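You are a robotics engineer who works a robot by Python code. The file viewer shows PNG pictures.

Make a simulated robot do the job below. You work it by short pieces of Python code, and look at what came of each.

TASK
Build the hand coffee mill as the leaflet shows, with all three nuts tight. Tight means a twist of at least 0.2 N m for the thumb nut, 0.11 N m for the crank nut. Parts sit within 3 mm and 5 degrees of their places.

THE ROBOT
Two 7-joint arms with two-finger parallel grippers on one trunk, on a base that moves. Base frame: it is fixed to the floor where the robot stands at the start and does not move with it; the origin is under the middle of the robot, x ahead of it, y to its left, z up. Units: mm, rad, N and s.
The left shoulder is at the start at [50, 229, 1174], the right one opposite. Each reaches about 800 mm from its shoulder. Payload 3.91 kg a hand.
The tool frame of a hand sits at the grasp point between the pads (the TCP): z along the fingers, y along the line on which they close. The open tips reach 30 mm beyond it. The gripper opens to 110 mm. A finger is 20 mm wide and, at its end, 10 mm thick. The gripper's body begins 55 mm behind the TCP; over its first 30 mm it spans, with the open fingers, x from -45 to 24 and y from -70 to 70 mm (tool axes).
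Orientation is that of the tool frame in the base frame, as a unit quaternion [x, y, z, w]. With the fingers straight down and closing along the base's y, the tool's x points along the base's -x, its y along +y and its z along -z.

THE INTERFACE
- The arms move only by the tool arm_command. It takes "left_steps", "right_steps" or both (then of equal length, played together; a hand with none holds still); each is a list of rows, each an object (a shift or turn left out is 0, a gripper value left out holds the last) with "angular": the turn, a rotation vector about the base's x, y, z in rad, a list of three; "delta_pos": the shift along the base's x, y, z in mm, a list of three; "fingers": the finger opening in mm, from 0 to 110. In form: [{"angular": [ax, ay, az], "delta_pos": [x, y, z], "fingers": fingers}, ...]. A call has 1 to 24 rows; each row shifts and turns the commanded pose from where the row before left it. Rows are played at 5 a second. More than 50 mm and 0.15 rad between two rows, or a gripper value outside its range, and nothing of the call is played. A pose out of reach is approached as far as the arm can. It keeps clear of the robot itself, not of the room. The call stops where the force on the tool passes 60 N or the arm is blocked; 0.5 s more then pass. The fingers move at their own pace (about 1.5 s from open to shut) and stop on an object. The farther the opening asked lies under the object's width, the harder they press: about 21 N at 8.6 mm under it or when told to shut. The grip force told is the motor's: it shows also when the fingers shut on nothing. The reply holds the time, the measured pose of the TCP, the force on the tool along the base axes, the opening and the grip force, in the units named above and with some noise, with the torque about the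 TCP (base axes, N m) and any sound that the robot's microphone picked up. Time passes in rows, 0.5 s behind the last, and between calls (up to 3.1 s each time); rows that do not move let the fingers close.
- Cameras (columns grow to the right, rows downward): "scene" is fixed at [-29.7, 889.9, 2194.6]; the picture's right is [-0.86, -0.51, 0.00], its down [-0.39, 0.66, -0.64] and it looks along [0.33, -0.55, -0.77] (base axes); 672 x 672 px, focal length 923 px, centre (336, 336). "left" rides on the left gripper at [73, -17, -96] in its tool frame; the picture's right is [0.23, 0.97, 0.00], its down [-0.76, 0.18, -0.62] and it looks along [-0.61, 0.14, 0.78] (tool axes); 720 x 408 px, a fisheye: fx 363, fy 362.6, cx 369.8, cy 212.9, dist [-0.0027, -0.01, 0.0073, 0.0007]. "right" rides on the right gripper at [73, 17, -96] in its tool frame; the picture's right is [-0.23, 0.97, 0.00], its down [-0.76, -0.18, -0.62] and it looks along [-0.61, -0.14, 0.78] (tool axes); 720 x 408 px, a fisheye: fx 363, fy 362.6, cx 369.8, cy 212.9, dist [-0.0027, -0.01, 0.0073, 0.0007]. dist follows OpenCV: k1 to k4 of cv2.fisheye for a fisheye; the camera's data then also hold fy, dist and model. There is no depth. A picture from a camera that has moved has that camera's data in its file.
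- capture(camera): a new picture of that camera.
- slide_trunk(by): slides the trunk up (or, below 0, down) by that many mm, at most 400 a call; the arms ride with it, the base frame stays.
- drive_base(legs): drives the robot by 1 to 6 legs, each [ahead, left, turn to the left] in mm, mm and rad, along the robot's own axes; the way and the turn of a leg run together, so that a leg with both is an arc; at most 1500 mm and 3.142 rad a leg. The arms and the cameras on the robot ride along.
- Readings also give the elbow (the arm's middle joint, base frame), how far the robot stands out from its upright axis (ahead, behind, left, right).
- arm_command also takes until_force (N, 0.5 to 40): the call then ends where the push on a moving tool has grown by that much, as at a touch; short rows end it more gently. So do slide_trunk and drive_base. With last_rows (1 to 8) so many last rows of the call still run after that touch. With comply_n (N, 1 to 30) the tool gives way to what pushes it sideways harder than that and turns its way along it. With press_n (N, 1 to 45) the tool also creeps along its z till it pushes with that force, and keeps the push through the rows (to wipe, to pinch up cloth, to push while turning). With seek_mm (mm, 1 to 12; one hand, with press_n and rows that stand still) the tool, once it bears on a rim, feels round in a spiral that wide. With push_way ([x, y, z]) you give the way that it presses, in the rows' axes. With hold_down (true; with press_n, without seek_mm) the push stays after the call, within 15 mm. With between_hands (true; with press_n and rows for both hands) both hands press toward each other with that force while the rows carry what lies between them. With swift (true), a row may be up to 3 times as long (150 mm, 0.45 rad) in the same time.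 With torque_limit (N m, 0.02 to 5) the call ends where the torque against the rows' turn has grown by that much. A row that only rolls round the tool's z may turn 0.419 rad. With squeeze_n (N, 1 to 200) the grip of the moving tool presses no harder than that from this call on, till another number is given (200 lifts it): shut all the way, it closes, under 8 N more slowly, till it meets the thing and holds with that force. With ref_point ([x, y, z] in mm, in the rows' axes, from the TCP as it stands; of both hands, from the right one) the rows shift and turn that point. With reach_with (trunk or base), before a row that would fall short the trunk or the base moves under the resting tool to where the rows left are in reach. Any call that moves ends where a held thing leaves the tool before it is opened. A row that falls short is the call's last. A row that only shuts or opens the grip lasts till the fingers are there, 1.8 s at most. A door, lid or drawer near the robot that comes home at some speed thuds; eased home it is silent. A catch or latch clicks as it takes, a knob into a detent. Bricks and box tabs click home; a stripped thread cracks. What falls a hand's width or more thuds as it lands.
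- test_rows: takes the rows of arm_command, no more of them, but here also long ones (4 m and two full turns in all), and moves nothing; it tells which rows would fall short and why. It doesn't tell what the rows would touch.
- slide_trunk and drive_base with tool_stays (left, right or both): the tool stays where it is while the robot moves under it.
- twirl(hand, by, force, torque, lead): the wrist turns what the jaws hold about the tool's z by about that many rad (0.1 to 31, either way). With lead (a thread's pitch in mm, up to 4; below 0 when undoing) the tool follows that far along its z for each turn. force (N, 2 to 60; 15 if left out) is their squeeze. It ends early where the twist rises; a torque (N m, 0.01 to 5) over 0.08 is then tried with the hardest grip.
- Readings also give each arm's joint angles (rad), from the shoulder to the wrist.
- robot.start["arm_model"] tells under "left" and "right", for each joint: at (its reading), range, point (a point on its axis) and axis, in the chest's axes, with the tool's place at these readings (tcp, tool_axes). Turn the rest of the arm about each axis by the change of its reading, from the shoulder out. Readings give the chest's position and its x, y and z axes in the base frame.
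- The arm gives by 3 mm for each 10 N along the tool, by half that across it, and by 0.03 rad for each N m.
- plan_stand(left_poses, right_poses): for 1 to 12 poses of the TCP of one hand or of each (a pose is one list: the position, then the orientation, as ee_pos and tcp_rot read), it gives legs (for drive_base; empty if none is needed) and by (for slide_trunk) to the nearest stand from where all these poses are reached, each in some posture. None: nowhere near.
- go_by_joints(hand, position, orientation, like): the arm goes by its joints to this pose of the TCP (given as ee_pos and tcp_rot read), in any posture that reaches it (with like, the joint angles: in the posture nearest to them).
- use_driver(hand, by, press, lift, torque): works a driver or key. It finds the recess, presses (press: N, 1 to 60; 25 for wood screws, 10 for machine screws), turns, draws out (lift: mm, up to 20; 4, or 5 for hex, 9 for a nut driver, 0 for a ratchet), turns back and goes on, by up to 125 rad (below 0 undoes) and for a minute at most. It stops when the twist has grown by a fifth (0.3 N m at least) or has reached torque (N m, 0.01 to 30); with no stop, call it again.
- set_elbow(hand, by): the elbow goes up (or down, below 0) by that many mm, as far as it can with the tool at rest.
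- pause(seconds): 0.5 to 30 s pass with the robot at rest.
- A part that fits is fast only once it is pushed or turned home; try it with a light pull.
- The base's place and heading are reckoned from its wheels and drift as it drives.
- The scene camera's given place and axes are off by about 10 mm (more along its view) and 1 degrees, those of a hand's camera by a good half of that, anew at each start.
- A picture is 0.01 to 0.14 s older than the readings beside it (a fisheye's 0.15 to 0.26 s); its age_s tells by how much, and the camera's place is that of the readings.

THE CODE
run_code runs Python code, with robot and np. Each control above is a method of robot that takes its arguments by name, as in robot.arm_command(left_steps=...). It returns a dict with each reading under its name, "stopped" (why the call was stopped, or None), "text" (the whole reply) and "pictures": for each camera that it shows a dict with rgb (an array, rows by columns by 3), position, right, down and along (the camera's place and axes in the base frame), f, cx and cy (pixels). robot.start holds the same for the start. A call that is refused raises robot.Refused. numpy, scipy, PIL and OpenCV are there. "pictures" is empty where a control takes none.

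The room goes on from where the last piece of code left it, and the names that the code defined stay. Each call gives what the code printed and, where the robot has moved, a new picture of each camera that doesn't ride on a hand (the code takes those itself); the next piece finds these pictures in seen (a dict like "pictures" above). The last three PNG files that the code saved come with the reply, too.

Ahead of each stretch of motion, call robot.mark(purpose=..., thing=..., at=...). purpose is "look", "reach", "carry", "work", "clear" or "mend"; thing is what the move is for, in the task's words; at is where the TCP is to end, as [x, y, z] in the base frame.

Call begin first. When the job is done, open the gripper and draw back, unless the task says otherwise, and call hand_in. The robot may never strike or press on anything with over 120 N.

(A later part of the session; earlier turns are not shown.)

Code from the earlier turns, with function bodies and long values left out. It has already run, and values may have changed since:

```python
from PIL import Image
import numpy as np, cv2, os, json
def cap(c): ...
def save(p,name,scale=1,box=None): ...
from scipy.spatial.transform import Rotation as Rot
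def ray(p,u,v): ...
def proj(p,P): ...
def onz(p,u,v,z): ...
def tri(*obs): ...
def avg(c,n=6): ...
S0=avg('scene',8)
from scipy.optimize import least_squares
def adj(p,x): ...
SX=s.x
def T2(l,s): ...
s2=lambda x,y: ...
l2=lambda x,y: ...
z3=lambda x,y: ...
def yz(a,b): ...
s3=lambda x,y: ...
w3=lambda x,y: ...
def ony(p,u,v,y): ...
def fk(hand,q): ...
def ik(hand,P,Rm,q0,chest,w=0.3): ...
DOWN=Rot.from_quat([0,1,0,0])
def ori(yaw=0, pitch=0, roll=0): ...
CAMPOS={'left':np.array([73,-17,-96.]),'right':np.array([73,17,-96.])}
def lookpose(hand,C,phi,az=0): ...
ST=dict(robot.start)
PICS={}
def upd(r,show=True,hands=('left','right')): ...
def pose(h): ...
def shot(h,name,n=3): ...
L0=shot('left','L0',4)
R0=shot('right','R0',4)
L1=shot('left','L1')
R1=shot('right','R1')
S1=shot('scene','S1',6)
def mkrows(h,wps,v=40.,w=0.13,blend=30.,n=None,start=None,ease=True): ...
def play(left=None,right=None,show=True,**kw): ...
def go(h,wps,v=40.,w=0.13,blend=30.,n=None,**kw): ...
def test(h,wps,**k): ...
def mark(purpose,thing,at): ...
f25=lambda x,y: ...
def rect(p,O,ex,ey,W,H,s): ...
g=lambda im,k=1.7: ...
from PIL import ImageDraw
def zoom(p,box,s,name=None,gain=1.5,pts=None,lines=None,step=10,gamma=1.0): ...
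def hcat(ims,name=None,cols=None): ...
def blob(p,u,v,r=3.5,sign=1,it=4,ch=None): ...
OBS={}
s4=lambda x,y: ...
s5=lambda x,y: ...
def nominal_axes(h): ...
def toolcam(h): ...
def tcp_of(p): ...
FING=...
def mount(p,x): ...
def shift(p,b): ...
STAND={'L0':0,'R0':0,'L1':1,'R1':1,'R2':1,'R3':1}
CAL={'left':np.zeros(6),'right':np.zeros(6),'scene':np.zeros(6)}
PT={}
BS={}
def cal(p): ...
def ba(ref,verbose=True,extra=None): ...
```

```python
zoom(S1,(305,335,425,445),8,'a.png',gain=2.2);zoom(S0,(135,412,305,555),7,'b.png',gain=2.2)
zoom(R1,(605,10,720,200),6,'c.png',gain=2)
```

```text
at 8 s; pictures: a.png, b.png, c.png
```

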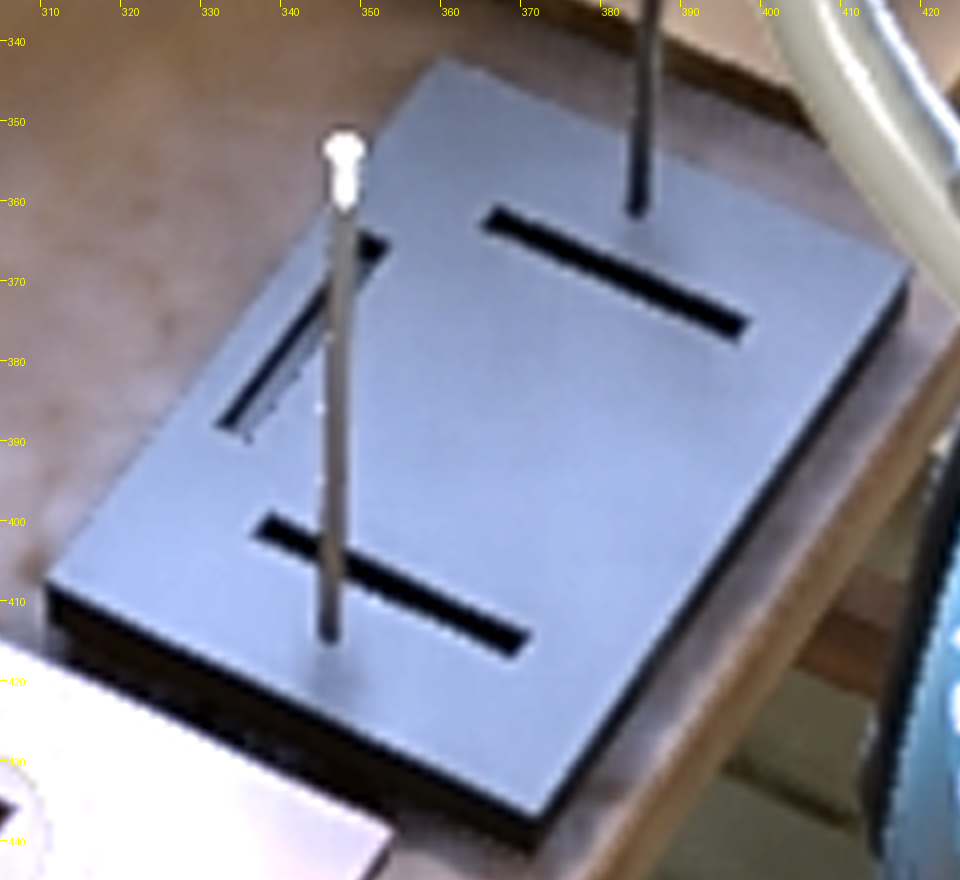

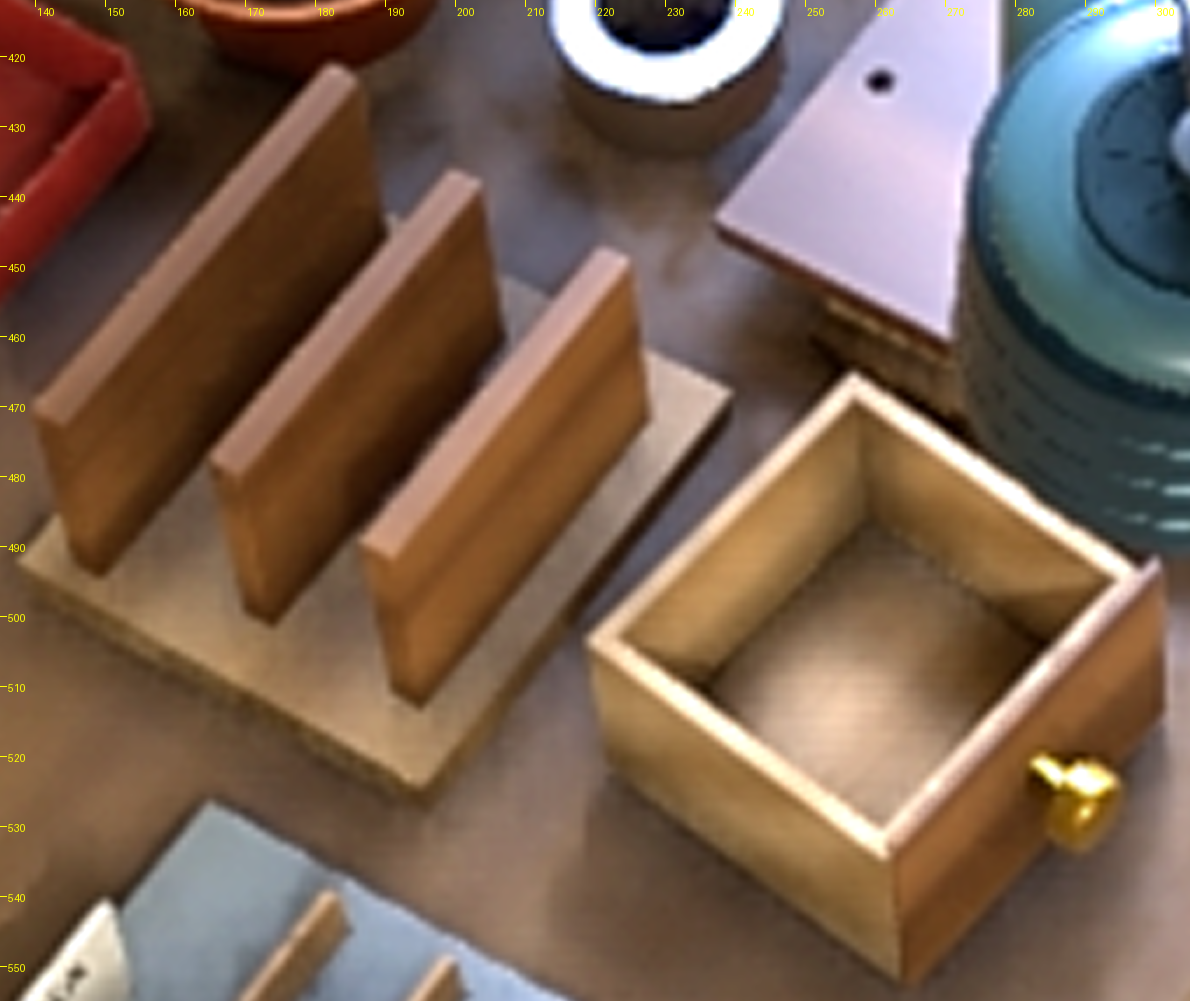

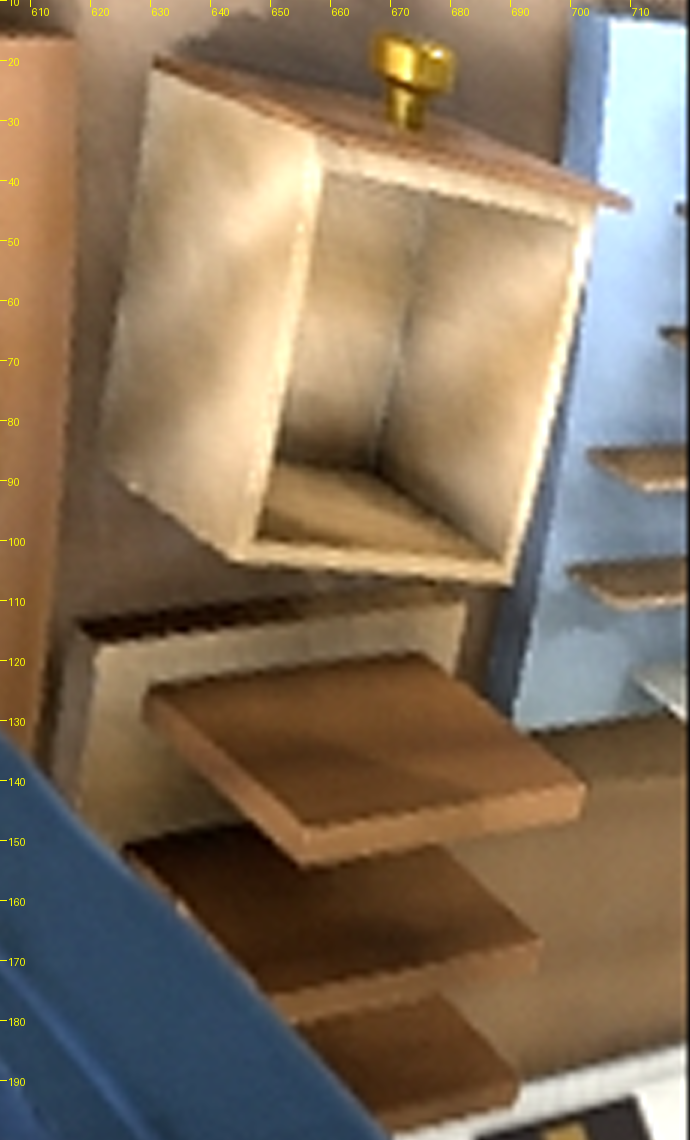

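```python
def addobs(name,**views):
    for pn,uv in views.items(): OBS.setdefault(pn,{})[name]=tuple(uv)
addobs('c_pFR',R1=(332.5,29.8),S1=(419,368.3));addobs('c_pFL',R1=(503.3,1.2),S1=(372.3,437))
addobs('c_pBL',R1=(511.8,106.4),L0=(309,96.8),S1=(310.3,407.3));addobs('c_pBR',L0=(142,75.3),S1=(360.3,341.8))
addobs('sRf',R1=(373.6,43.6),S1=(397.6,376.3));addobs('sRb',R1=(386.9,100.6),L0=(173.5,46.7),S1=(366,361.8))
addobs('sLf',R1=(472.2,26.2),S1=(370.2,415.7));addobs('sLb',R1=(478.5,84.4),S1=(337.6,400.4))
addobs('sBr',R1=(406.8,112),L0=(189.3,65.6),S1=(351.8,364.3));addobs('sBl',R1=(464.2,102),L0=(253.5,73.3),S1=(333.6,389.3))
addobs('rodL',L0=(245.2,94.2),S1=(348,353.2));addobs('rodR',R1=(361.8,156.4),L0=(36.3,76.7),S1=(389.2,299.5))
addobs('c_w1nr',L1=(357,80.5),L0=(479,210.5),S0=(224.8,448.8),R1=(655.5,147.8));addobs('c_w1fr',L1=(355,91.7),L0=(477.5,218),S0=(221,447),R1=(654.5,154))
addobs('c_w1nl',L1=(472.5,108.7),S0=(190.7,491.7),R1=(702.3,140.3));addobs('c_w1fl',L1=(467.5,119.7),S0=(186.3,489.3),R1=(701.5,146))
addobs('c_w2nr',L1=(345.3,130),L0=(462.3,241.8),S0=(203.7,437.7));addobs('c_w2fr',L1=(343.5,139.5),L0=(461.3,248),S0=(199.5,435.7))
addobs('c_w2nl',L1=(454.3,153.5),S0=(169,480),R1=(694.8,166));addobs('c_w2fl',L1=(450.6,162),S0=(165,477.8))
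addobs('c_w3nr',L1=(324.5,170.5),L0=(439.5,268),S0=(186,422.5));addobs('c_w3fr',L1=(323.2,179.3),L0=(438.8,273.3),S0=(182,420.5))
addobs('c_w3nl',L1=(447.5,194),S0=(143.3,472),R1=(691.6,188));addobs('c_w3fl',L1=(445,202),S0=(139.5,469.7))
addobs('c_w1br',L1=(358.5,60),L0=(467,174.5),S0=(227.7,471.3),R1=(629.5,124));addobs('c_w1bl',L1=(454.5,83.7),S0=(195,513),R1=(675,118.7))
addobs('c_dBR',L0=(483.7,150.7),S0=(257,464.8),R1=(643.5,103.3));addobs('c_dBL',L0=(553.3,181.3),S0=(218.5,503.5),R1=(690,107),L1=(462.8,52))
addobs('c_dFL',L0=(606,113),R1=(710,44),S0=(263,534));addobs('c_dknob',L0=(568,68.5),R1=(673.7,20.3),S0=(289.5,526.5))
addobs('c_dFRb',L0=(511.5,50.3),R1=(630.7,19.3),S0=(301.5,515))
def lev(X):
    zs=np.array([X[k][2] for k in('sRf','sRb','sLf','sLb','sBr','sBl','c_pFR','c_pFL','c_pBL','c_pBR')])
    zl=np.array([X[k][2] for k in('lidN','lidC','lidF')])
    return np.r_[(zs-zs.mean())/.2,(zl-zl.mean())/.2,(X['nut1'][2]-X['nut2'][2])/.2,(X['bush1'][2]-X['bush2'][2])/.2,(X['rodL'][2]-X['rodR'][2])/.2,(X['brL'][2]-X['brR'][2])/.2,(X['brL'][2]-X['brC'][2])/.2]
ba(1,extra=lev)
```

```text
L0 rms 0.33 {'leafBR': [-1.3, -0.3], 'c_w1nr': [1.4, -0.4]}
R0 rms 0.23 {}
R1 rms 0.32 {'leafBR': [-0.2, 1.1], 'c_w1fl': [-0.9, 0.4], 'c_w3nl': [-0.2, 1.2]}
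L1 rms 0.31 {}
S1 rms 0.22 {}
S0 rms 0.31 {}
R3 rms 0.58 {'g1': [-1.1, -0.0], 'g2': [-1.1, 0.1]}
R2 rms 0.82 {'g1': [1.2, 0.0], 'g2': [1.2, -0.1]}
fing left [[0.9, -1.5], [-0.4, 0.3], [0.4, -0.4], [-0.3, 0.6]]
fing right [[-0.3, -1.4], [1.4, 2.4], [-0.0, -0.2], [-0.9, 1.2]]
left [-0.75  0.98 -0.01] [-1.9   1.22  5.1 ] sd [0.16 0.16 0.11] [0.53 0.44 0.53]
right [-0.58  0.37 -0.02] [-1.86  5.61 14.72] sd [0.15 0.12 0.1 ] [0.39 0.43 0.48]
scene [ 1.85  0.43 -0.  ] [-1.79  7.72 -4.55] sd [0.18 0.18 0.12] [5.19 5.26 4.38]
{0: [-0.2897, -0.9206, -0.0034]}
black [ 513.8 -263.1  819.2] [1.4 1.  2.1]
brC [ 695.7 -352.3  822.8] [1.8 1.5 2.1]
brL [ 695.3 -277.5  822.8] [1.7 1.3 2.1]
brR [ 695.1 -427.   822.8] [1.9 1.9 2.1]
bush1 [ 572.9 -252.7  819.6] [1.1 1.  1.5]
bush2 [ 572.9 -303.3  819.6] [1.2 1.3 1.5]
c_dBL [544.5 287.4 856. ] [1.  1.1 2. ]
c_dBR [532.  190.8 855.8] [1.3 1.2 2.1]
c_dFL [447.2 301.2 863.7] [1.1 1.6 2.1]
c_dFRb [434.7 205.5 795.2] [1.2 1.4 2.6]
c_dknob [425.6 253.8 834.1] [1.1 1.4 2.1]
c_pBL [534.1  12.5 815.5] [1.1 1.  1.1]
c_pBR [ 534.6 -178.5  815.5] [1.4 1.5 1.2]
c_pFL [402.2  12.4 815.5] [1.2 1.2 1.1]
c_pFR [ 402.  -177.7  815.5] [1.3 1.3 1.1]
c_w1bl [586.3 304.  813.4] [1.3 1.3 2.5]
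c_w1br [586.6 205.2 813.1] [1.3 1.1 2.3]
c_w1fl [595.6 303.9 881.8] [1.4 1.3 2.5]
c_w1fr [595.5 204.7 881.7] [1.1 0.9 1.9]
c_w1nl [585.3 304.3 881.6] [1.2 1.2 2.2]
c_w1nr [586.5 204.1 880.4] [1.3 0.9 2.1]
c_w2fl [640.3 304.1 881.4] [1.8 1.3 2.9]
c_w2fr [640.7 204.7 881.8] [1.5 0.9 2.3]
c_w2nl [631.  304.4 881.2] [1.4 1.2 2.2]
c_w2nr [632.9 203.9 879.4] [1.5 0.9 2.3]
c_w3fl [684.2 314.5 883.7] [1.9 1.3 2.7]
c_w3fr [685.4 194.4 882.5] [1.8 0.9 2.3]
c_w3nl [675.7 314.4 881.5] [1.8 1.5 2.5]
c_w3nr [677.8 193.5 880.1] [1.8 0.9 2.4]
cone [ 532.6 -383.2  840.6] [1.3 1.3 1.8]
g1 [ 828.3 -205.5  923.7] [3.6 1.  2.2]
g2 [ 834.7 -123.6  923. ] [3.7 1.2 2.2]
hub [ 649.3 -304.3  821.4] [1.9 1.6 2.5]
leafBL [771.5  49.4 804. ] [1.3 1.6 1.8]
leafBR [ 747.4 -370.1  804.6] [1.7 2.8 3.1]
lidC [511.6  99.4 830.1] [0.8 0.6 1.2]
lidF [586.8  99.  830.2] [0.9 0.8 1.2]
lidN [436.5  99.5 830.1] [0.7 0.6 1.2]
nut1 [ 464.6 -262.2  822.1] [0.9 1.  1.4]
nut2 [ 454.2 -307.9  822.1] [1.  1.1 1.4]
rodL [467.6  -8.  989.5] [0.5 0.5 0.8]
rodR [ 468.4 -159.   989.5] [0.6 0.5 0.8]
sBl [518.6 -47.5 815.5] [0.8 0.7 1.1]
sBr [ 518.7 -118.5  815.5] [0.9 0.8 1.1]
sLb [498.8 -28.2 815.5] [0.8 0.7 1.1]
sLf [427.7 -27.4 815.5] [0.8 0.8 1.1]
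sRb [ 499.1 -138.4  815.5] [0.9 0.8 1.1]
sRf [ 428.3 -138.4  815.5] [0.9 0.8 1.1]
w1 [ 454.6 -414.4  818.8] [1.3 1.4 2.1]
w2 [ 491.8 -444.5  810.4] [1.5 1.6 2.3]
at 8 s; pictures: none, as the robot has not moved
```

```python
def topview(p,c,z,half,s=6,name=None,gain=1.8,step=10,marks=None,circles=None,polys=None,gamma=1.):
    """map view: +x up, +y left"""
    hx,hy=half if np.iterable(half) else (half,half)
    q=cal(p); W,H=int(2*hy*s),int(2*hx*s)
    u,v=np.meshgrid(np.arange(W),np.arange(H))
    X=np.stack([c[0]+hx-v/s,c[1]+hy-u/s,np.full(u.shape,float(z))],-1)
    uv=proj(q,X).astype(np.float32)
    a=cv2.remap(q['rgb'],uv[...,0],uv[...,1],cv2.INTER_CUBIC)
    im=Image.fromarray((np.clip(a/255*gain,0,1)**gamma*255).astype(np.uint8));d=ImageDraw.Draw(im)
    f=lambda x,y:((c[1]+hy-y)*s,(c[0]+hx-x)*s)
    for x in range(int(np.ceil((c[0]-hx)/step))*step,int(c[0]+hx),step): Y=f(x,0)[1];d.line([(0,Y),(6,Y)],fill='yellow');d.text((8,Y-5),str(x),fill='yellow')
    for y in range(int(np.ceil((c[1]-hy)/step))*step,int(c[1]+hy),step): Xx=f(0,y)[0];d.line([(Xx,0),(Xx,6)],fill='yellow');d.text((Xx-8,7),str(y),fill='yellow')
    for m in (marks if marks is not None else []): a,b=f(*m[:2]);d.line([(a-5,b),(a+5,b)],fill='lime');d.line([(a,b-5),(a,b+5)],fill='lime')
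    for x,y,r in (circles or []): a,b=f(x,y);d.ellipse([a-r*s,b-r*s,a+r*s,b+r*s],outline='cyan')
    for pl in (polys or []): d.line([f(*m[:2]) for m in list(pl)+[pl[0]]],fill='cyan')
    if name: im.save(name)
    return im
hcat([topview('L0',(511,99),830,(105,75),5),topview('S1',(511,99),830,(105,75),5)],'a.png')
def T3(**v): return tri(*[(cal(k),*uv) for k,uv in v.items()])
print('ring',T3(L0=l2(742,415),S0=s2(682,251),L1=l2(499,211)))
print('hopper',T3(S0=s2(472,173),L1=l2(519,393)))
hcat([topview('L1',(700,110),828,(105,75),5),topview('S0',(700,110),828,(105,75),5)],'b.png')
zoom(S1,(190,270,300,400),8,'c.png',gain=2)
```

```text
ring (array([650.6, 104.7, 825.9]), [0.4, 0.8, 0.7])
hopper (array([751.6, 127. , 843.1]), [0.7, 0.7])
at 8 s; pictures: a.png, b.png, c.png
```

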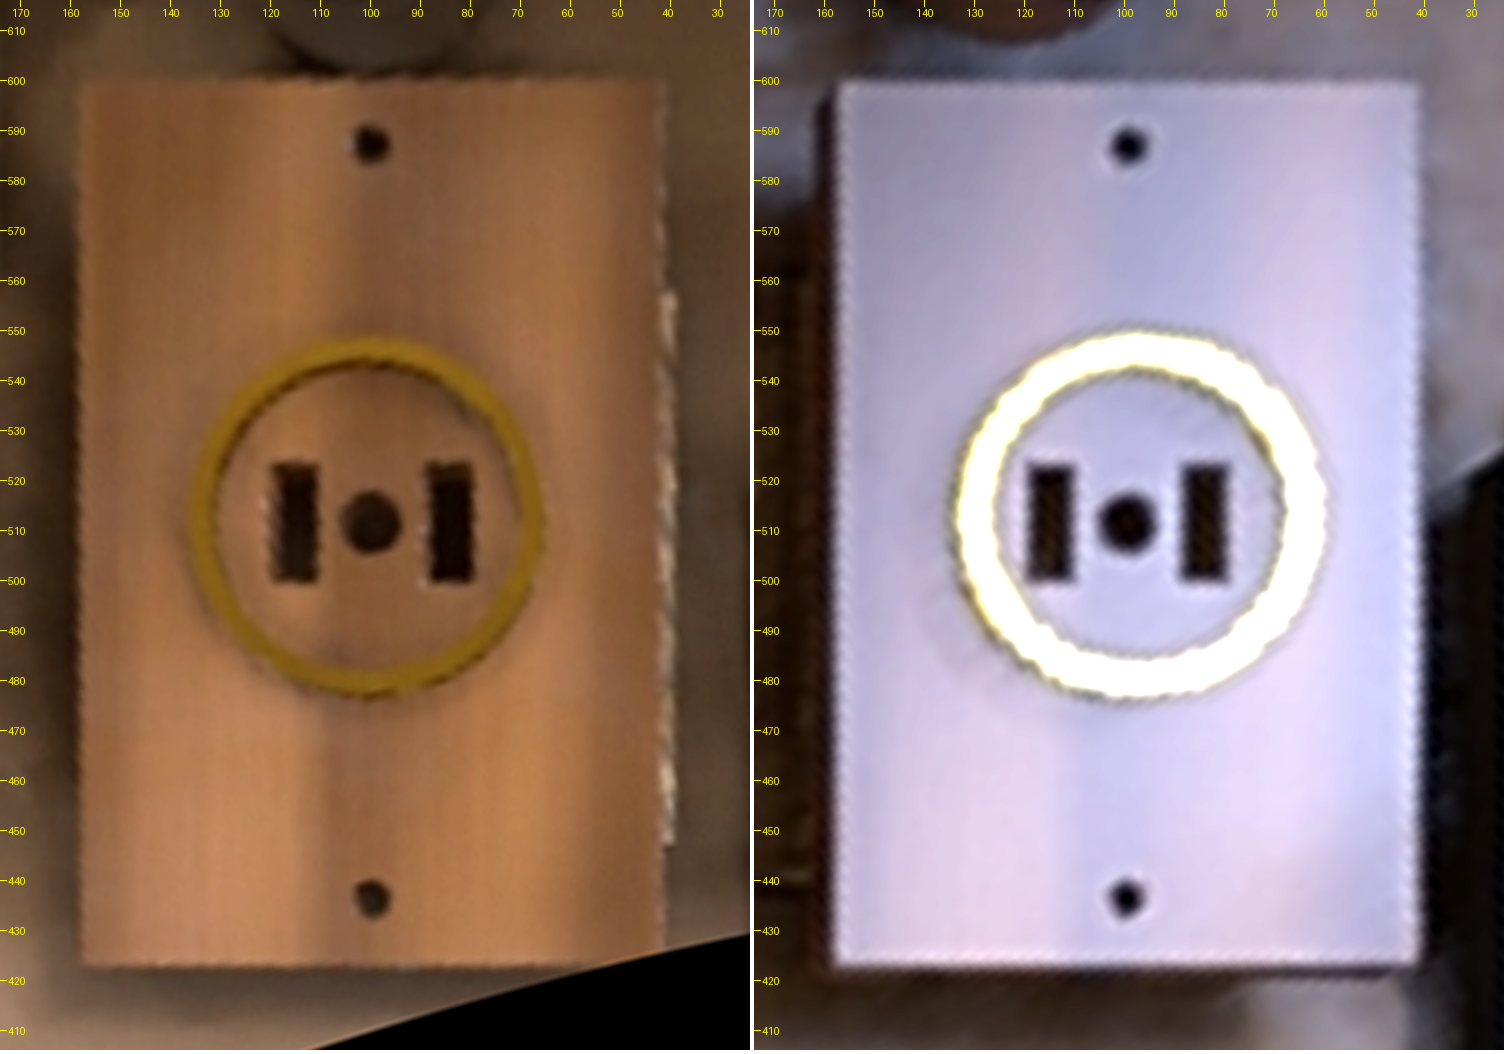

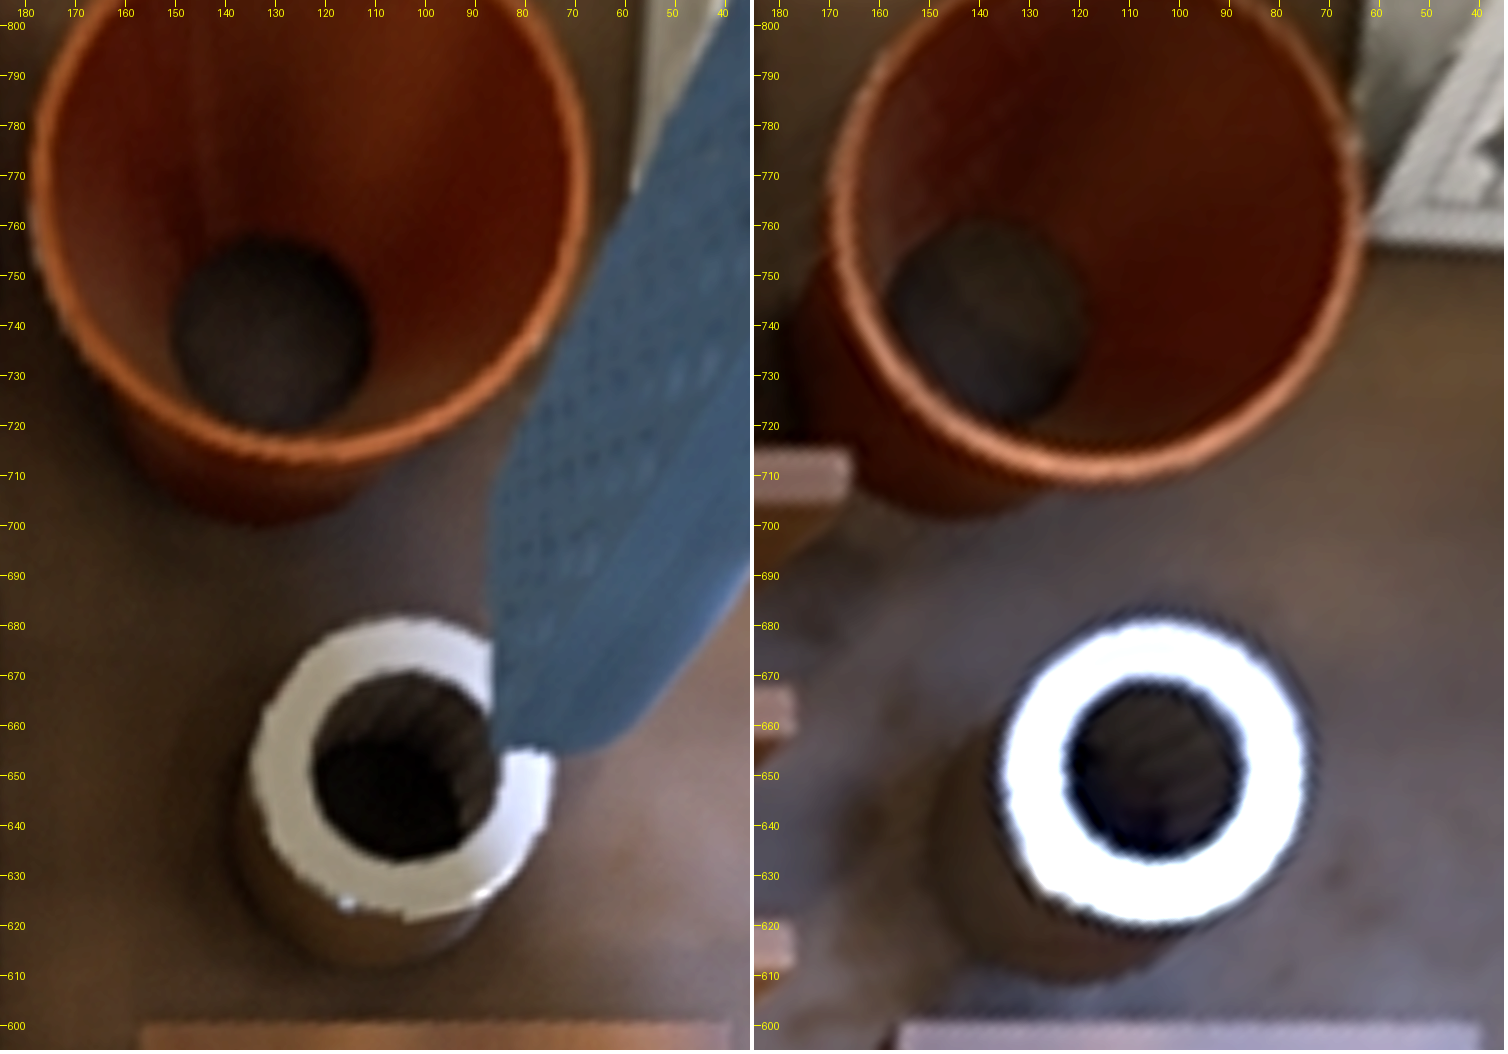

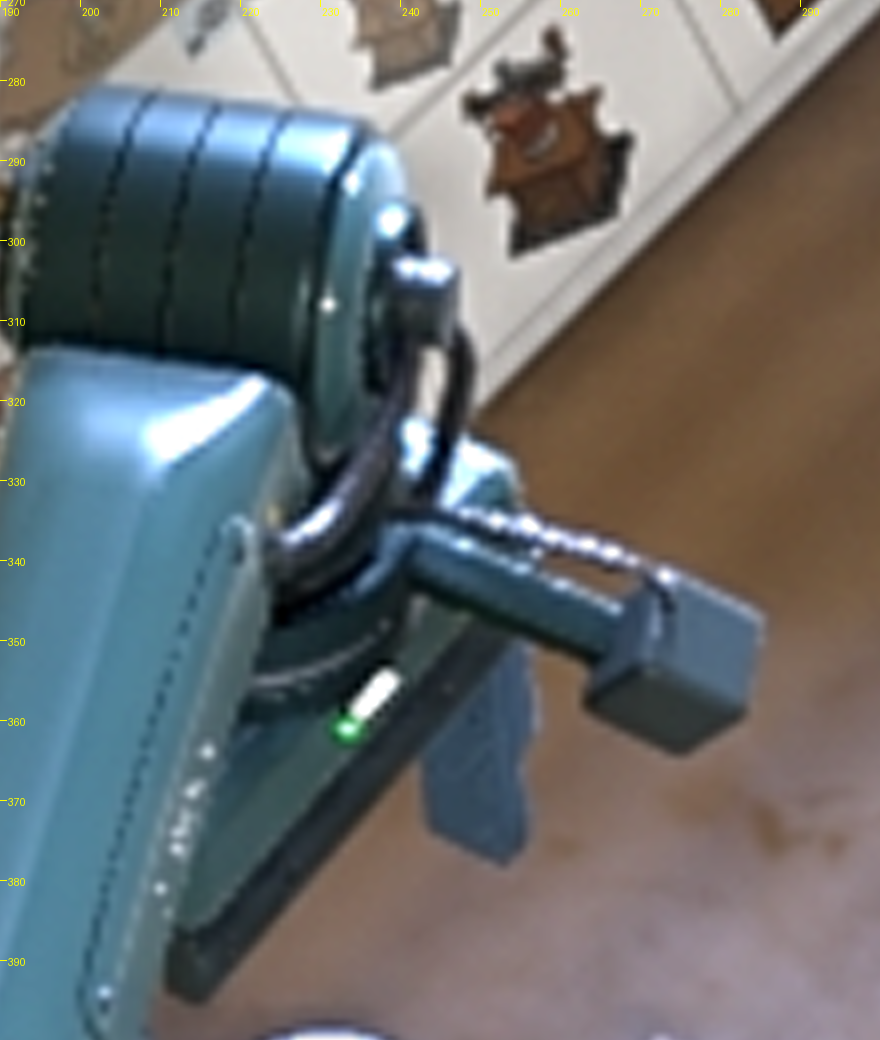

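```python
mark('clear','leaflet',[500,-275,975])
go('right',[([500,-275,975],ori(10,15))],v=40)
R4=shot('right','R4');STAND['R4']=1
save(R4,'r.png',2)
```

```text
t 10.1 stopped: None
  right [ 503.2 -272.1  975.7] ypr [ 10.6 -15.1  -0.1] F [0.2, 0.7, 1.0] M [-0.02, 0.0, 0.01] w 110.0 g 0.0
     elbow [174.9, -385.9, 1163.8] q [ 0.65  1.55 -0.68  1.98  1.48 -1.29  0.25]
  * right joints allow a turn about the tool's z of : [2.618, -3.142]
  base [100.5, 153.4, -0.003] chest [101.0, 153.5, 1174.2] out [508.0, 295.0, 388.0, 598.0]
at 10 s; pictures: scene, r.png
```

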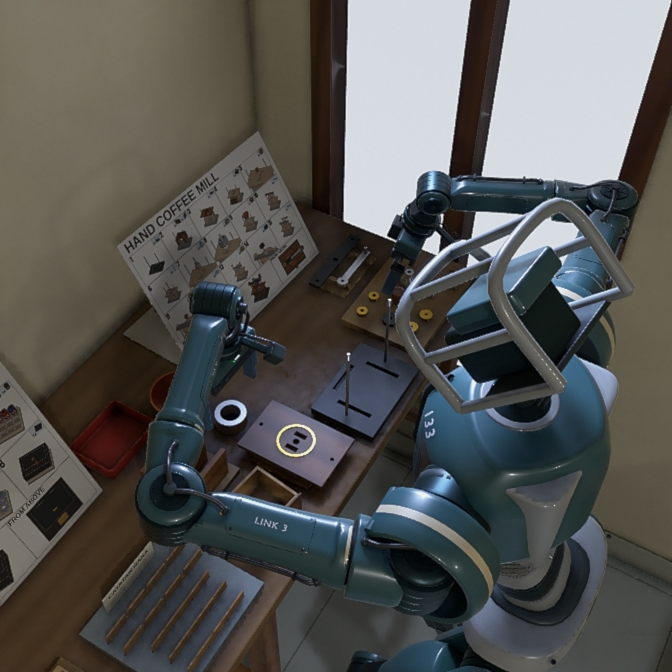

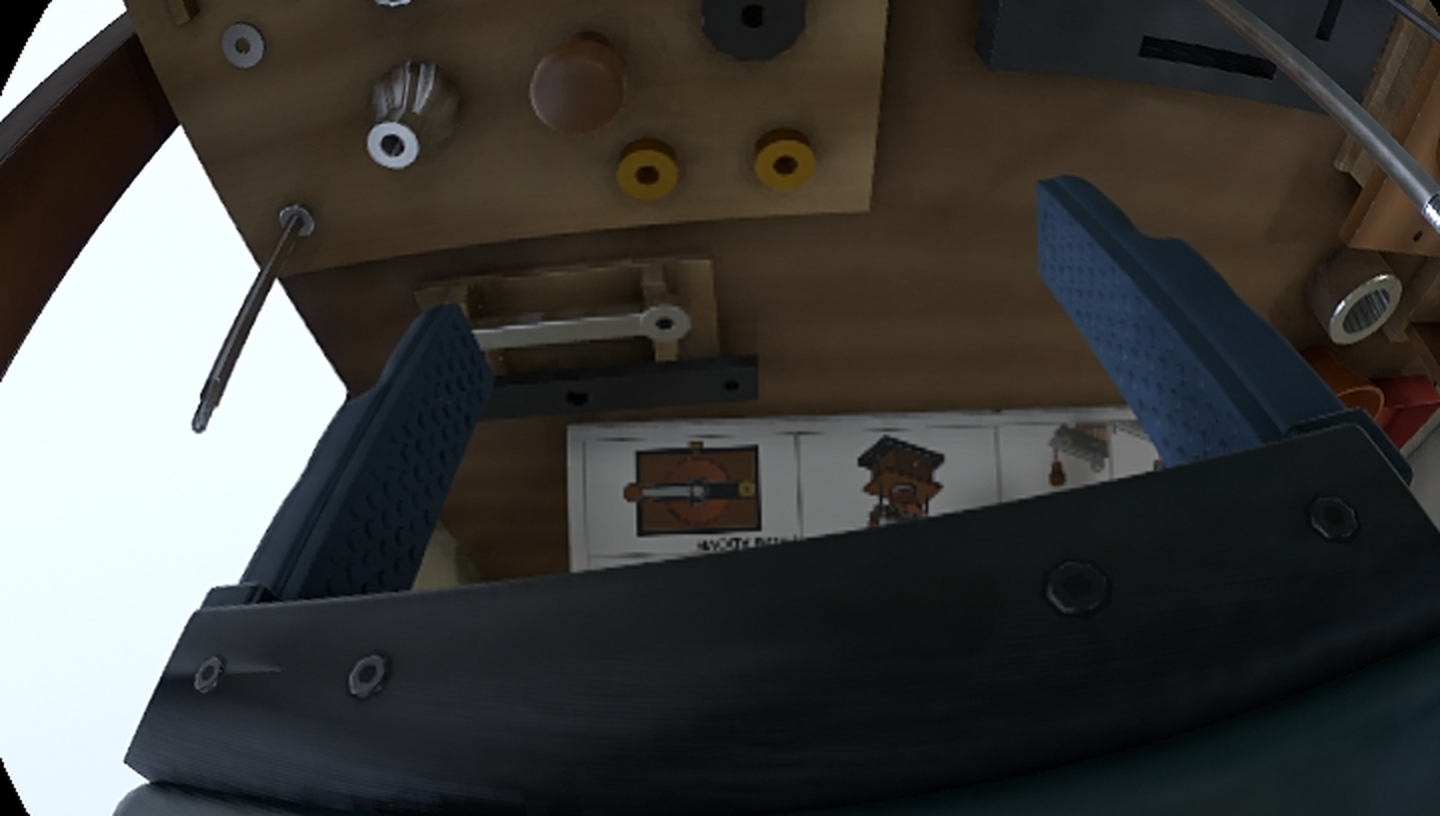

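```python
print(tcp_of(R4)[0],(tcp_of(R4)[1]*DOWN.inv()).as_euler('ZYX',degrees=True))
for i in range(2):
    p=cap('right');p['hand']='right';print(tcp_of(p)[0],p['age_s'])
qL=np.array(ST['left_joint angles'])
def chain(h,poses,base,zc=1174,q=None):
    q=np.array(ST[h+'_joint angles']) if q is None else q
    ch=np.array([base[0],base[1],zc])
    for nm,P_,R_ in poses:
        q,e,pp=ik(h,np.array(P_,float),R_.as_matrix(),q,ch,w=1.0)
        print(' ',nm,'err %.1f'%e,q.round(2),'elbow',pp[3].round(),'wrist',pp[5].round())
posesL=[('bw pick',[681,254,890],ori(90)),('via',[560,100,1070],ori(90)),('bw put',[518.6,-83,890],ori(90)),('sw pick',[636,224,882],ori(90,30)),('sw putR',[433,-138,885],ori(0,30)),('deck pick',[511,99,860],ori(-30)),('deck top',[468,-83,1040],ori(60)),('deck put',[468,-83,924],ori(60)),('drawer',[450,250,860],ori(0)),('drawer0',[330,-83,880],ori(0))]
for b in ((90,100),(80,70),(100,120)):
    print(b);chain('left',posesL,b)
```

```text
[ 505.55 -272.26  975.35] [ 10.53 -15.22  -0.07]
[ 505.55 -272.26  975.35] 0.211
[ 505.55 -272.26  975.35] 0.211
(90, 100)
  bw pick err 0.0 [ 1.41  0.36 -1.6   1.   -1.65  1.42 -0.92] elbow [ 434.  419. 1126.] wrist [ 681.  254. 1080.]
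  via err 0.0 [ 1.71  0.21 -1.48  1.43 -1.45  1.7  -0.33] elbow [ 444.  374. 1218.] wrist [ 560.  100. 1260.]
  bw put err 0.3 [ 1.34 -0.37 -1.59  0.9  -1.78  1.49 -0.29] elbow [ 414.  198. 1109.] wrist [ 518.  -83. 1080.]
  sw pick err 0.0 [ 1.45  0.12 -1.82  1.04 -1.85  1.71 -0.62] elbow [ 447.  347. 1132.] wrist [ 636.  129. 1047.]
  sw putR err 28.0 [ 1.01 -0.37 -1.57  1.41 -2.65  1.66 -1.47] elbow [ 379.  198. 1025.] wrist [ 342. -100. 1048.]
  deck pick err 0.0 [ 1.05  0.23 -1.33  1.6  -2.07  1.68 -2.38] elbow [ 409.  381. 1027.] wrist [ 511.   99. 1050.]
  deck top err 0.0 [ 1.42 -0.37 -1.2   1.18 -1.88  1.9  -0.63] elbow [ 420.  199. 1138.] wrist [ 468.  -83. 1230.]
  deck put err 0.0 [ 1.22 -0.33 -1.37  1.17 -2.    1.72 -0.65] elbow [ 411.  210. 1079.] wrist [ 468.  -83. 1114.]
  drawer err 0.0 [ 1.16  0.78 -1.53  2.08 -1.95  1.49 -1.83] elbow [ 355.  534. 1081.] wrist [ 450.  250. 1050.]
  drawer0 err 0.0 [ 1.1  -0.33 -1.59  1.54 -2.02  1.69 -1.29] elbow [ 396.  209. 1044.] wrist [ 330.  -83. 1070.]
(80, 70)
  bw pick err 0.0 [ 1.41  0.39 -1.6   0.95 -1.64  1.42 -1.  ] elbow [ 421.  397. 1127.] wrist [ 681.  254. 1080.]
  via err 0.0 [ 1.71  0.29 -1.49  1.46 -1.45  1.7  -0.39] elbow [ 430.  368. 1218.] wrist [ 560.  100. 1260.]
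  bw put err 0.0 [ 1.42 -0.27 -1.69  1.01 -1.66  1.42 -0.27] elbow [ 420.  197. 1126.] wrist [ 519.  -83. 1080.]
  sw pick err 0.0 [ 1.52  0.16 -1.95  1.04 -1.75  1.62 -0.65] elbow [ 438.  331. 1150.] wrist [ 636.  129. 1047.]
  sw putR err 5.6 [ 1.04 -0.37 -1.57  1.39 -2.62  1.72 -1.47] elbow [ 372.  168. 1030.] wrist [ 339. -130. 1049.]
  deck pick err 0.0 [ 1.05  0.31 -1.32  1.63 -2.06  1.67 -2.43] elbow [ 394.  375. 1030.] wrist [ 511.   99. 1050.]
  deck top err 0.0 [ 1.35 -0.3  -1.13  1.28 -1.95  1.98 -0.64] elbow [ 416.  191. 1118.] wrist [ 468.  -83. 1230.]
  deck put err 0.0 [ 1.16 -0.24 -1.3   1.28 -2.07  1.78 -0.68] elbow [ 404.  206. 1060.] wrist [ 468.  -83. 1114.]
  drawer err 0.0 [ 1.06  0.86 -1.4   2.07 -1.97  1.53 -1.95] elbow [ 321.  521. 1070.] wrist [ 450.  250. 1050.]
  drawer0 err 0.0 [ 1.03 -0.23 -1.53  1.65 -2.09  1.77 -1.33] elbow [ 385.  209. 1021.] wrist [ 330.  -83. 1070.]
(100, 120)
  bw pick err 0.0 [ 1.41  0.34 -1.6   1.05 -1.66  1.43 -0.85] elbow [ 445.  434. 1125.] wrist [ 681.  254. 1080.]
  via err 0.0 [ 1.7   0.16 -1.47  1.43 -1.46  1.71 -0.29] elbow [ 456.  379. 1217.] wrist [ 560.  100. 1260.]
  bw put err 11.6 [ 1.32 -0.37 -1.57  0.95 -1.82  1.47 -0.24] elbow [ 423.  218. 1104.] wrist [ 514.  -68. 1081.]
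  sw pick err 0.0 [ 1.44  0.09 -1.8   1.05 -1.86  1.73 -0.58] elbow [ 457.  357. 1128.] wrist [ 636.  129. 1047.]
  sw putR err 43.2 [ 0.99 -0.37 -1.57  1.43 -2.67  1.63 -1.47] elbow [ 386.  218. 1020.] wrist [ 345.  -79. 1046.]
  deck pick err 0.0 [ 1.05  0.18 -1.34  1.59 -2.09  1.69 -2.35] elbow [ 419.  384. 1023.] wrist [ 511.   99. 1050.]
  deck top err 2.1 [ 1.74 -0.37 -1.57  1.13 -1.4   1.58 -0.59] elbow [ 428.  218. 1222.] wrist [ 468.  -80. 1230.]
  deck put err 2.2 [ 1.39 -0.37 -1.57  1.13 -1.75  1.55 -0.59] elbow [ 427.  218. 1122.] wrist [ 468.  -80. 1114.]
  drawer err 0.0 [ 1.43  0.7  -1.85  2.1  -1.86  1.31 -1.69] elbow [ 396.  534. 1133.] wrist [ 450.  250. 1050.]
  drawer0 err 6.6 [ 1.05 -0.37 -1.57  1.51 -2.07  1.7  -1.3 ] elbow [ 394.  218. 1034.] wrist [ 332.  -74. 1069.]
at 10 s; pictures: none, as the robot has not moved
```

```python
def chain(h,poses,base,zc=1174,q=None):
    q=np.array(ST[h+'_joint angles']) if q is None else q
    ch=np.array([base[0],base[1],zc]);H=Rot.from_rotvec([0,0,base[2] if len(base)>2 else 0])
    for nm,P_,R_ in poses:
        q,e,pp=ik(h,H.inv().apply(np.array(P_,float)-ch),(H.inv()*R_).as_matrix(),q,np.zeros(3),w=1.0)
        print(' ',nm,'err %.1f'%e,q.round(2),'elbow',(H.apply(pp[3])+ch).round(),'wrist local',pp[5].round())
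for b in ((70,100,-.25),(60,120,-.35)):
    print(b);chain('left',posesL,b)
    H=Rot.from_rotvec([0,0,b[2]])
    for nm,p_ in (('tcp',[505.5,-272,975]),('elbow',[175,-386,1164])): print(nm,H.apply(np.array(p_)-[100.5,153.4,0])+[b[0],b[1],0])
```

```text
(70, 100, -0.25)
  bw pick err 0.0 [ 1.4   0.75 -1.59  1.25 -1.65  1.4  -0.81] elbow [ 453.  443. 1132.] wrist local [554. 300. -94.]
  via err 0.0 [ 1.71  0.56 -1.49  1.63 -1.44  1.72 -0.23] elbow [ 474.  385. 1214.] wrist local [475. 121.  86.]
  bw put err 0.0 [ 1.42 -0.02 -1.67  1.18 -1.67  1.42 -0.11] elbow [ 465.  209. 1126.] wrist local [480. -66. -94.]
  sw pick err 0.0 [ 1.53  0.48 -1.93  1.29 -1.75  1.66 -0.48] elbow [ 481.  363. 1155.] wrist local [ 541.  168. -127.]
  sw putR err 0.0 [ 1.54 -0.32 -1.96  1.4  -2.02  1.43 -1.05] elbow [ 427.  128. 1159.] wrist local [ 319. -164. -124.]
  deck pick err 0.0 [ 1.54  0.53 -1.93  1.78 -1.68  1.21 -2.14] elbow [ 478.  378. 1158.] wrist local [ 428.  108. -124.]
  deck top err 0.0 [ 1.87 -0.   -1.76  1.4  -1.24  1.44 -0.49] elbow [ 458.  216. 1262.] wrist local [431. -79.  56.]
  deck put err 0.0 [ 1.69 -0.04 -1.91  1.39 -1.39  1.26 -0.46] elbow [ 466.  204. 1203.] wrist local [431. -79. -60.]
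  drawer err 0.0 [ 1.87  0.94 -2.4   2.22 -1.8   1.   -1.62] elbow [ 418.  499. 1216.] wrist local [ 331.  239. -124.]
  drawer0 err 0.0 [ 1.66 -0.18 -1.97  1.69 -1.53  1.14 -1.05] elbow [ 449.  164. 1193.] wrist local [ 297. -113. -104.]
tcp [ 357.16 -412.37  975.  ]
elbow [   8.73 -441.06 1164.  ]
(60, 120, -0.35)
  bw pick err 0.0 [ 1.39  0.86 -1.59  1.31 -1.64  1.39 -0.76] elbow [ 462.  453. 1135.] wrist local [537. 339. -94.]
  via err 0.0 [ 1.72  0.64 -1.5   1.66 -1.44  1.72 -0.19] elbow [ 486.  388. 1213.] wrist local [477. 153.  86.]
  bw put err 0.0 [ 1.42  0.06 -1.66  1.18 -1.67  1.42 -0.09] elbow [ 473.  211. 1127.] wrist local [500. -33. -94.]
  sw pick err 0.0 [ 1.52  0.58 -1.92  1.33 -1.75  1.67 -0.44] elbow [ 491.  370. 1155.] wrist local [ 538.  206. -127.]
  sw putR err 0.0 [ 1.54 -0.25 -1.95  1.38 -2.01  1.44 -1.04] elbow [ 430.  127. 1157.] wrist local [ 350. -147. -124.]
  deck pick err 0.0 [ 1.54  0.61 -1.93  1.8  -1.69  1.21 -2.1 ] elbow [ 490.  379. 1158.] wrist local [ 431.  135. -124.]
  deck top err 0.0 [ 1.86  0.07 -1.77  1.39 -1.25  1.45 -0.47] elbow [ 466.  216. 1260.] wrist local [453. -51.  56.]
  deck put err 0.0 [ 1.68  0.04 -1.91  1.39 -1.4   1.27 -0.44] elbow [ 474.  205. 1201.] wrist local [453. -51. -60.]
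  drawer err 0.0 [ 1.83  1.05 -2.36  2.25 -1.84  1.06 -1.58] elbow [ 429.  508. 1202.] wrist local [ 322.  256. -124.]
  drawer0 err 0.0 [ 1.62 -0.1  -1.95  1.67 -1.56  1.19 -1.03] elbow [ 456.  166. 1182.] wrist local [ 323.  -98. -104.]
tcp [ 294.58 -418.48  975.  ]
elbow [ -54.98 -412.24 1164.  ]
at 10 s; pictures: none, as the robot has not moved
```

```python
mark('reach','back wall',[681,254,890])
r=upd(robot.drive_base(legs=[[-22,-36,-0.26]]))
L2=shot('left','L2');R5=shot('right','R5');STAND['L2']=2;STAND['R5']=2
print(tcp_of(L2)[0],tcp_of(R5)[0])
save(L2,'l.png',2);save(R5,'r.png',2)
```

```text
t 11.2 stopped: None
  left [ 533.2   51.1 1069. ] ypr [-14.8  -0.1   0.2] F [0.1, -0.6, -0.1] M [0.05, -0.06, 0.01] w 109.9 g 0.0
     elbow [486.0, 344.2, 1214.3] q [ 1.7   0.38 -1.47  1.59 -1.45  1.72 -1.92]
  right [ 352.7 -397.5  975.8] ypr [ -4.4 -15.3   0.1] F [0.3, -0.7, 0.3] M [0.03, -0.04, 0.02] w 110.0 g 0.1
     elbow [4.1, -420.0, 1169.4] q [ 0.65  1.55 -0.68  1.98  1.48 -1.29  0.25]
  base [70.6, 117.3, -0.252] chest [72.2, 117.7, 1174.0] out [507.0, 295.0, 385.0, 599.0]
[ 533.03   49.53 1068.28] [ 353.37 -396.8   975.21]
at 11 s; pictures: scene, l.png, r.png
```

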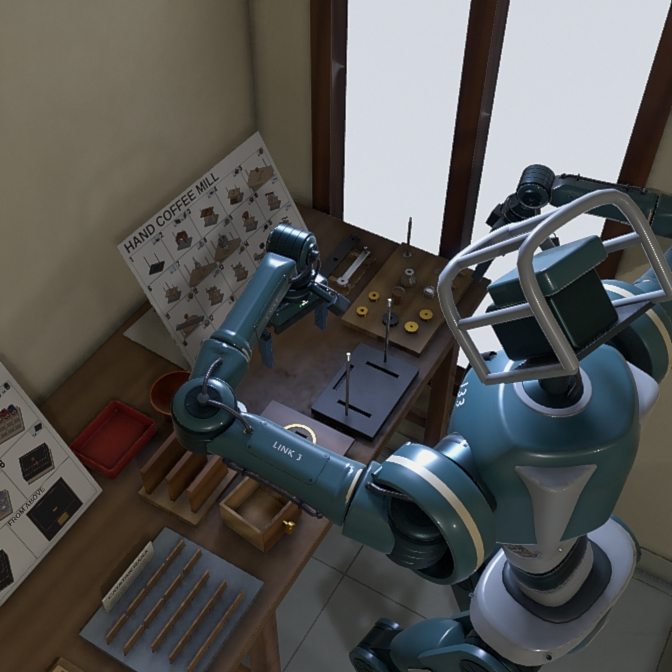

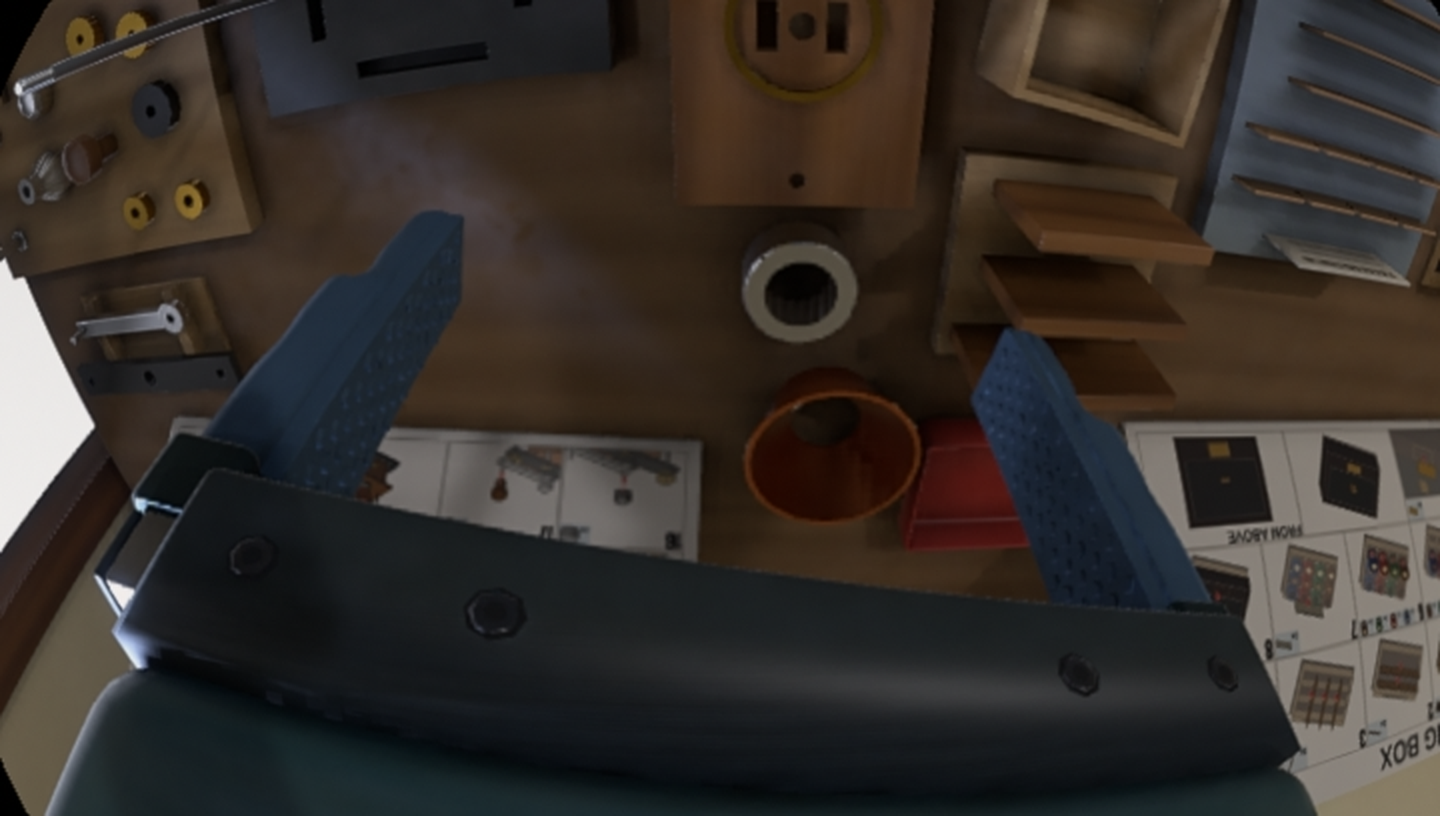

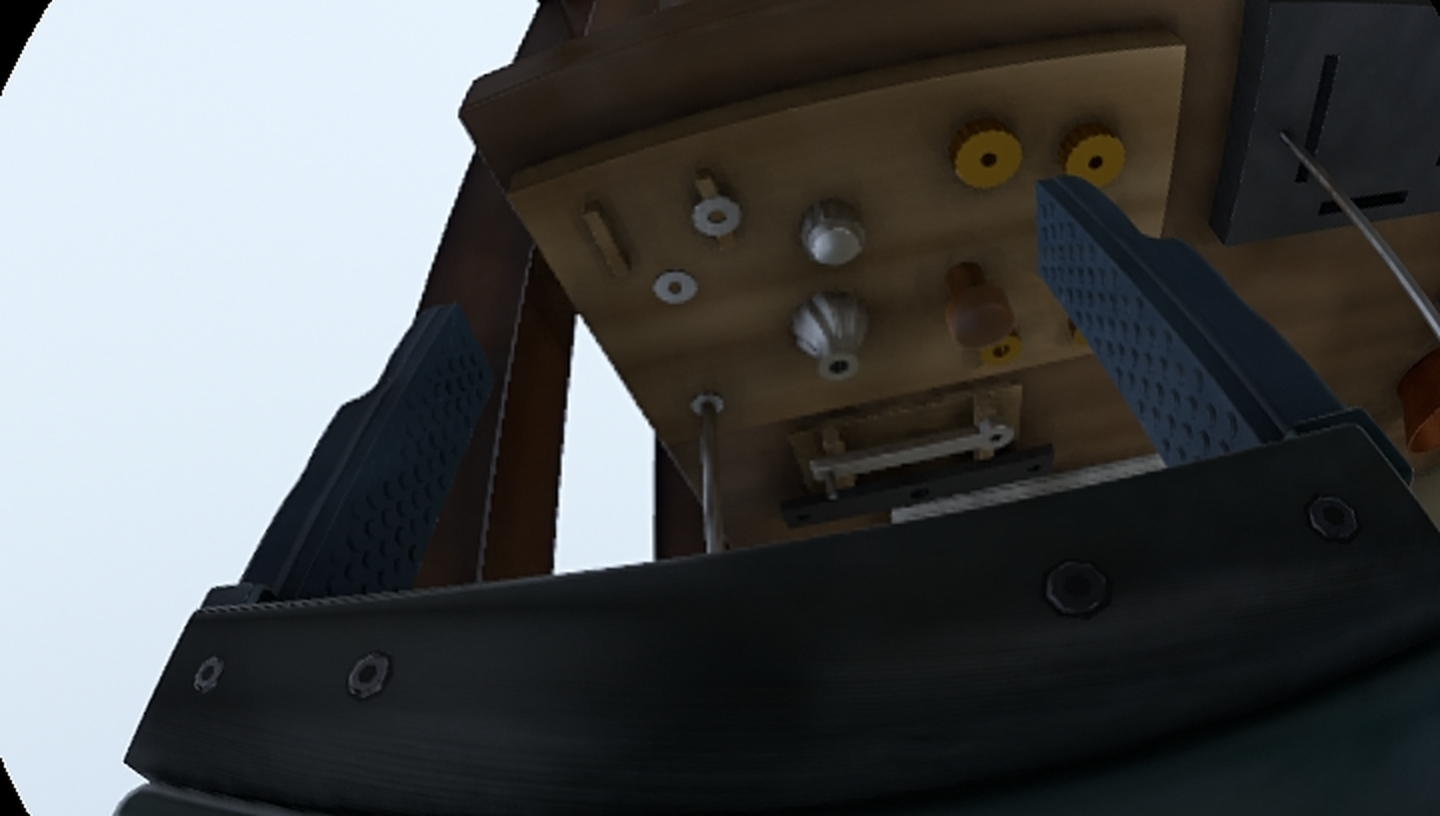

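```python
mark('reach','back wall',[681,254,890])
go('left',[([681,254,950],ori(90),34)],v=35,w=0.14)
L3=shot('left','L3');STAND['L3']=2
print(tcp_of(L3)[0])
save(L3,'l.png',2)
def auto(pn,keys,r=None,show=True):
    ims=[]
    for k in keys:
        p=cal(pn);u,v=proj(p,PT[k]);dist=np.linalg.norm(PT[k]-p['position'])
        rad={'lidC':9,'lidN':6,'lidF':6,'brC':8,'black':6}.get(k,5.0)*363/dist
        rad=max(rad,3.5)
        u,v=blob(PICS[pn],u,v,rad,it=8);OBS.setdefault(pn,{})[k]=(u,v)
        im=zoom(PICS[pn],(u-12,v-12,u+12,v+12),6,pts=[(u,v)],step=0,gain=1.8);ImageDraw.Draw(im).text((2,2),pn+' '+k,fill='red');ims.append(im)
    return ims
ims=auto('R4',['bush1','bush2','cone','w2','hub','brL','brC','black','lidF'])+auto('L2',['lidC','lidF','bush1','bush2','black','cone','nut2','hub','brL','brC'])+auto('R5',['nut1','nut2','w1','w2','cone','hub','brC'])
hcat(ims,'a.png',10)
```

```text
t 14.6 stopped: None
  left [681.9 255.5 948.1] ypr [90.   0.2  0. ] F [-0.3, 0.0, -0.8] M [-0.01, 0.0, -0.01] w 34.2 g 0.0
     elbow [460.0, 458.9, 1154.9] q [ 1.49  0.77 -1.55  1.31 -1.61  1.52 -0.76]
  * left joints allow a turn about the tool's z of : [2.094, -3.665]
  base [70.6, 117.3, -0.252] chest [73.1, 119.3, 1174.5] out [613.0, 295.0, 491.0, 598.0]
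[682.08 255.91 948.93]
at 15 s; pictures: scene, l.png, a.png
```

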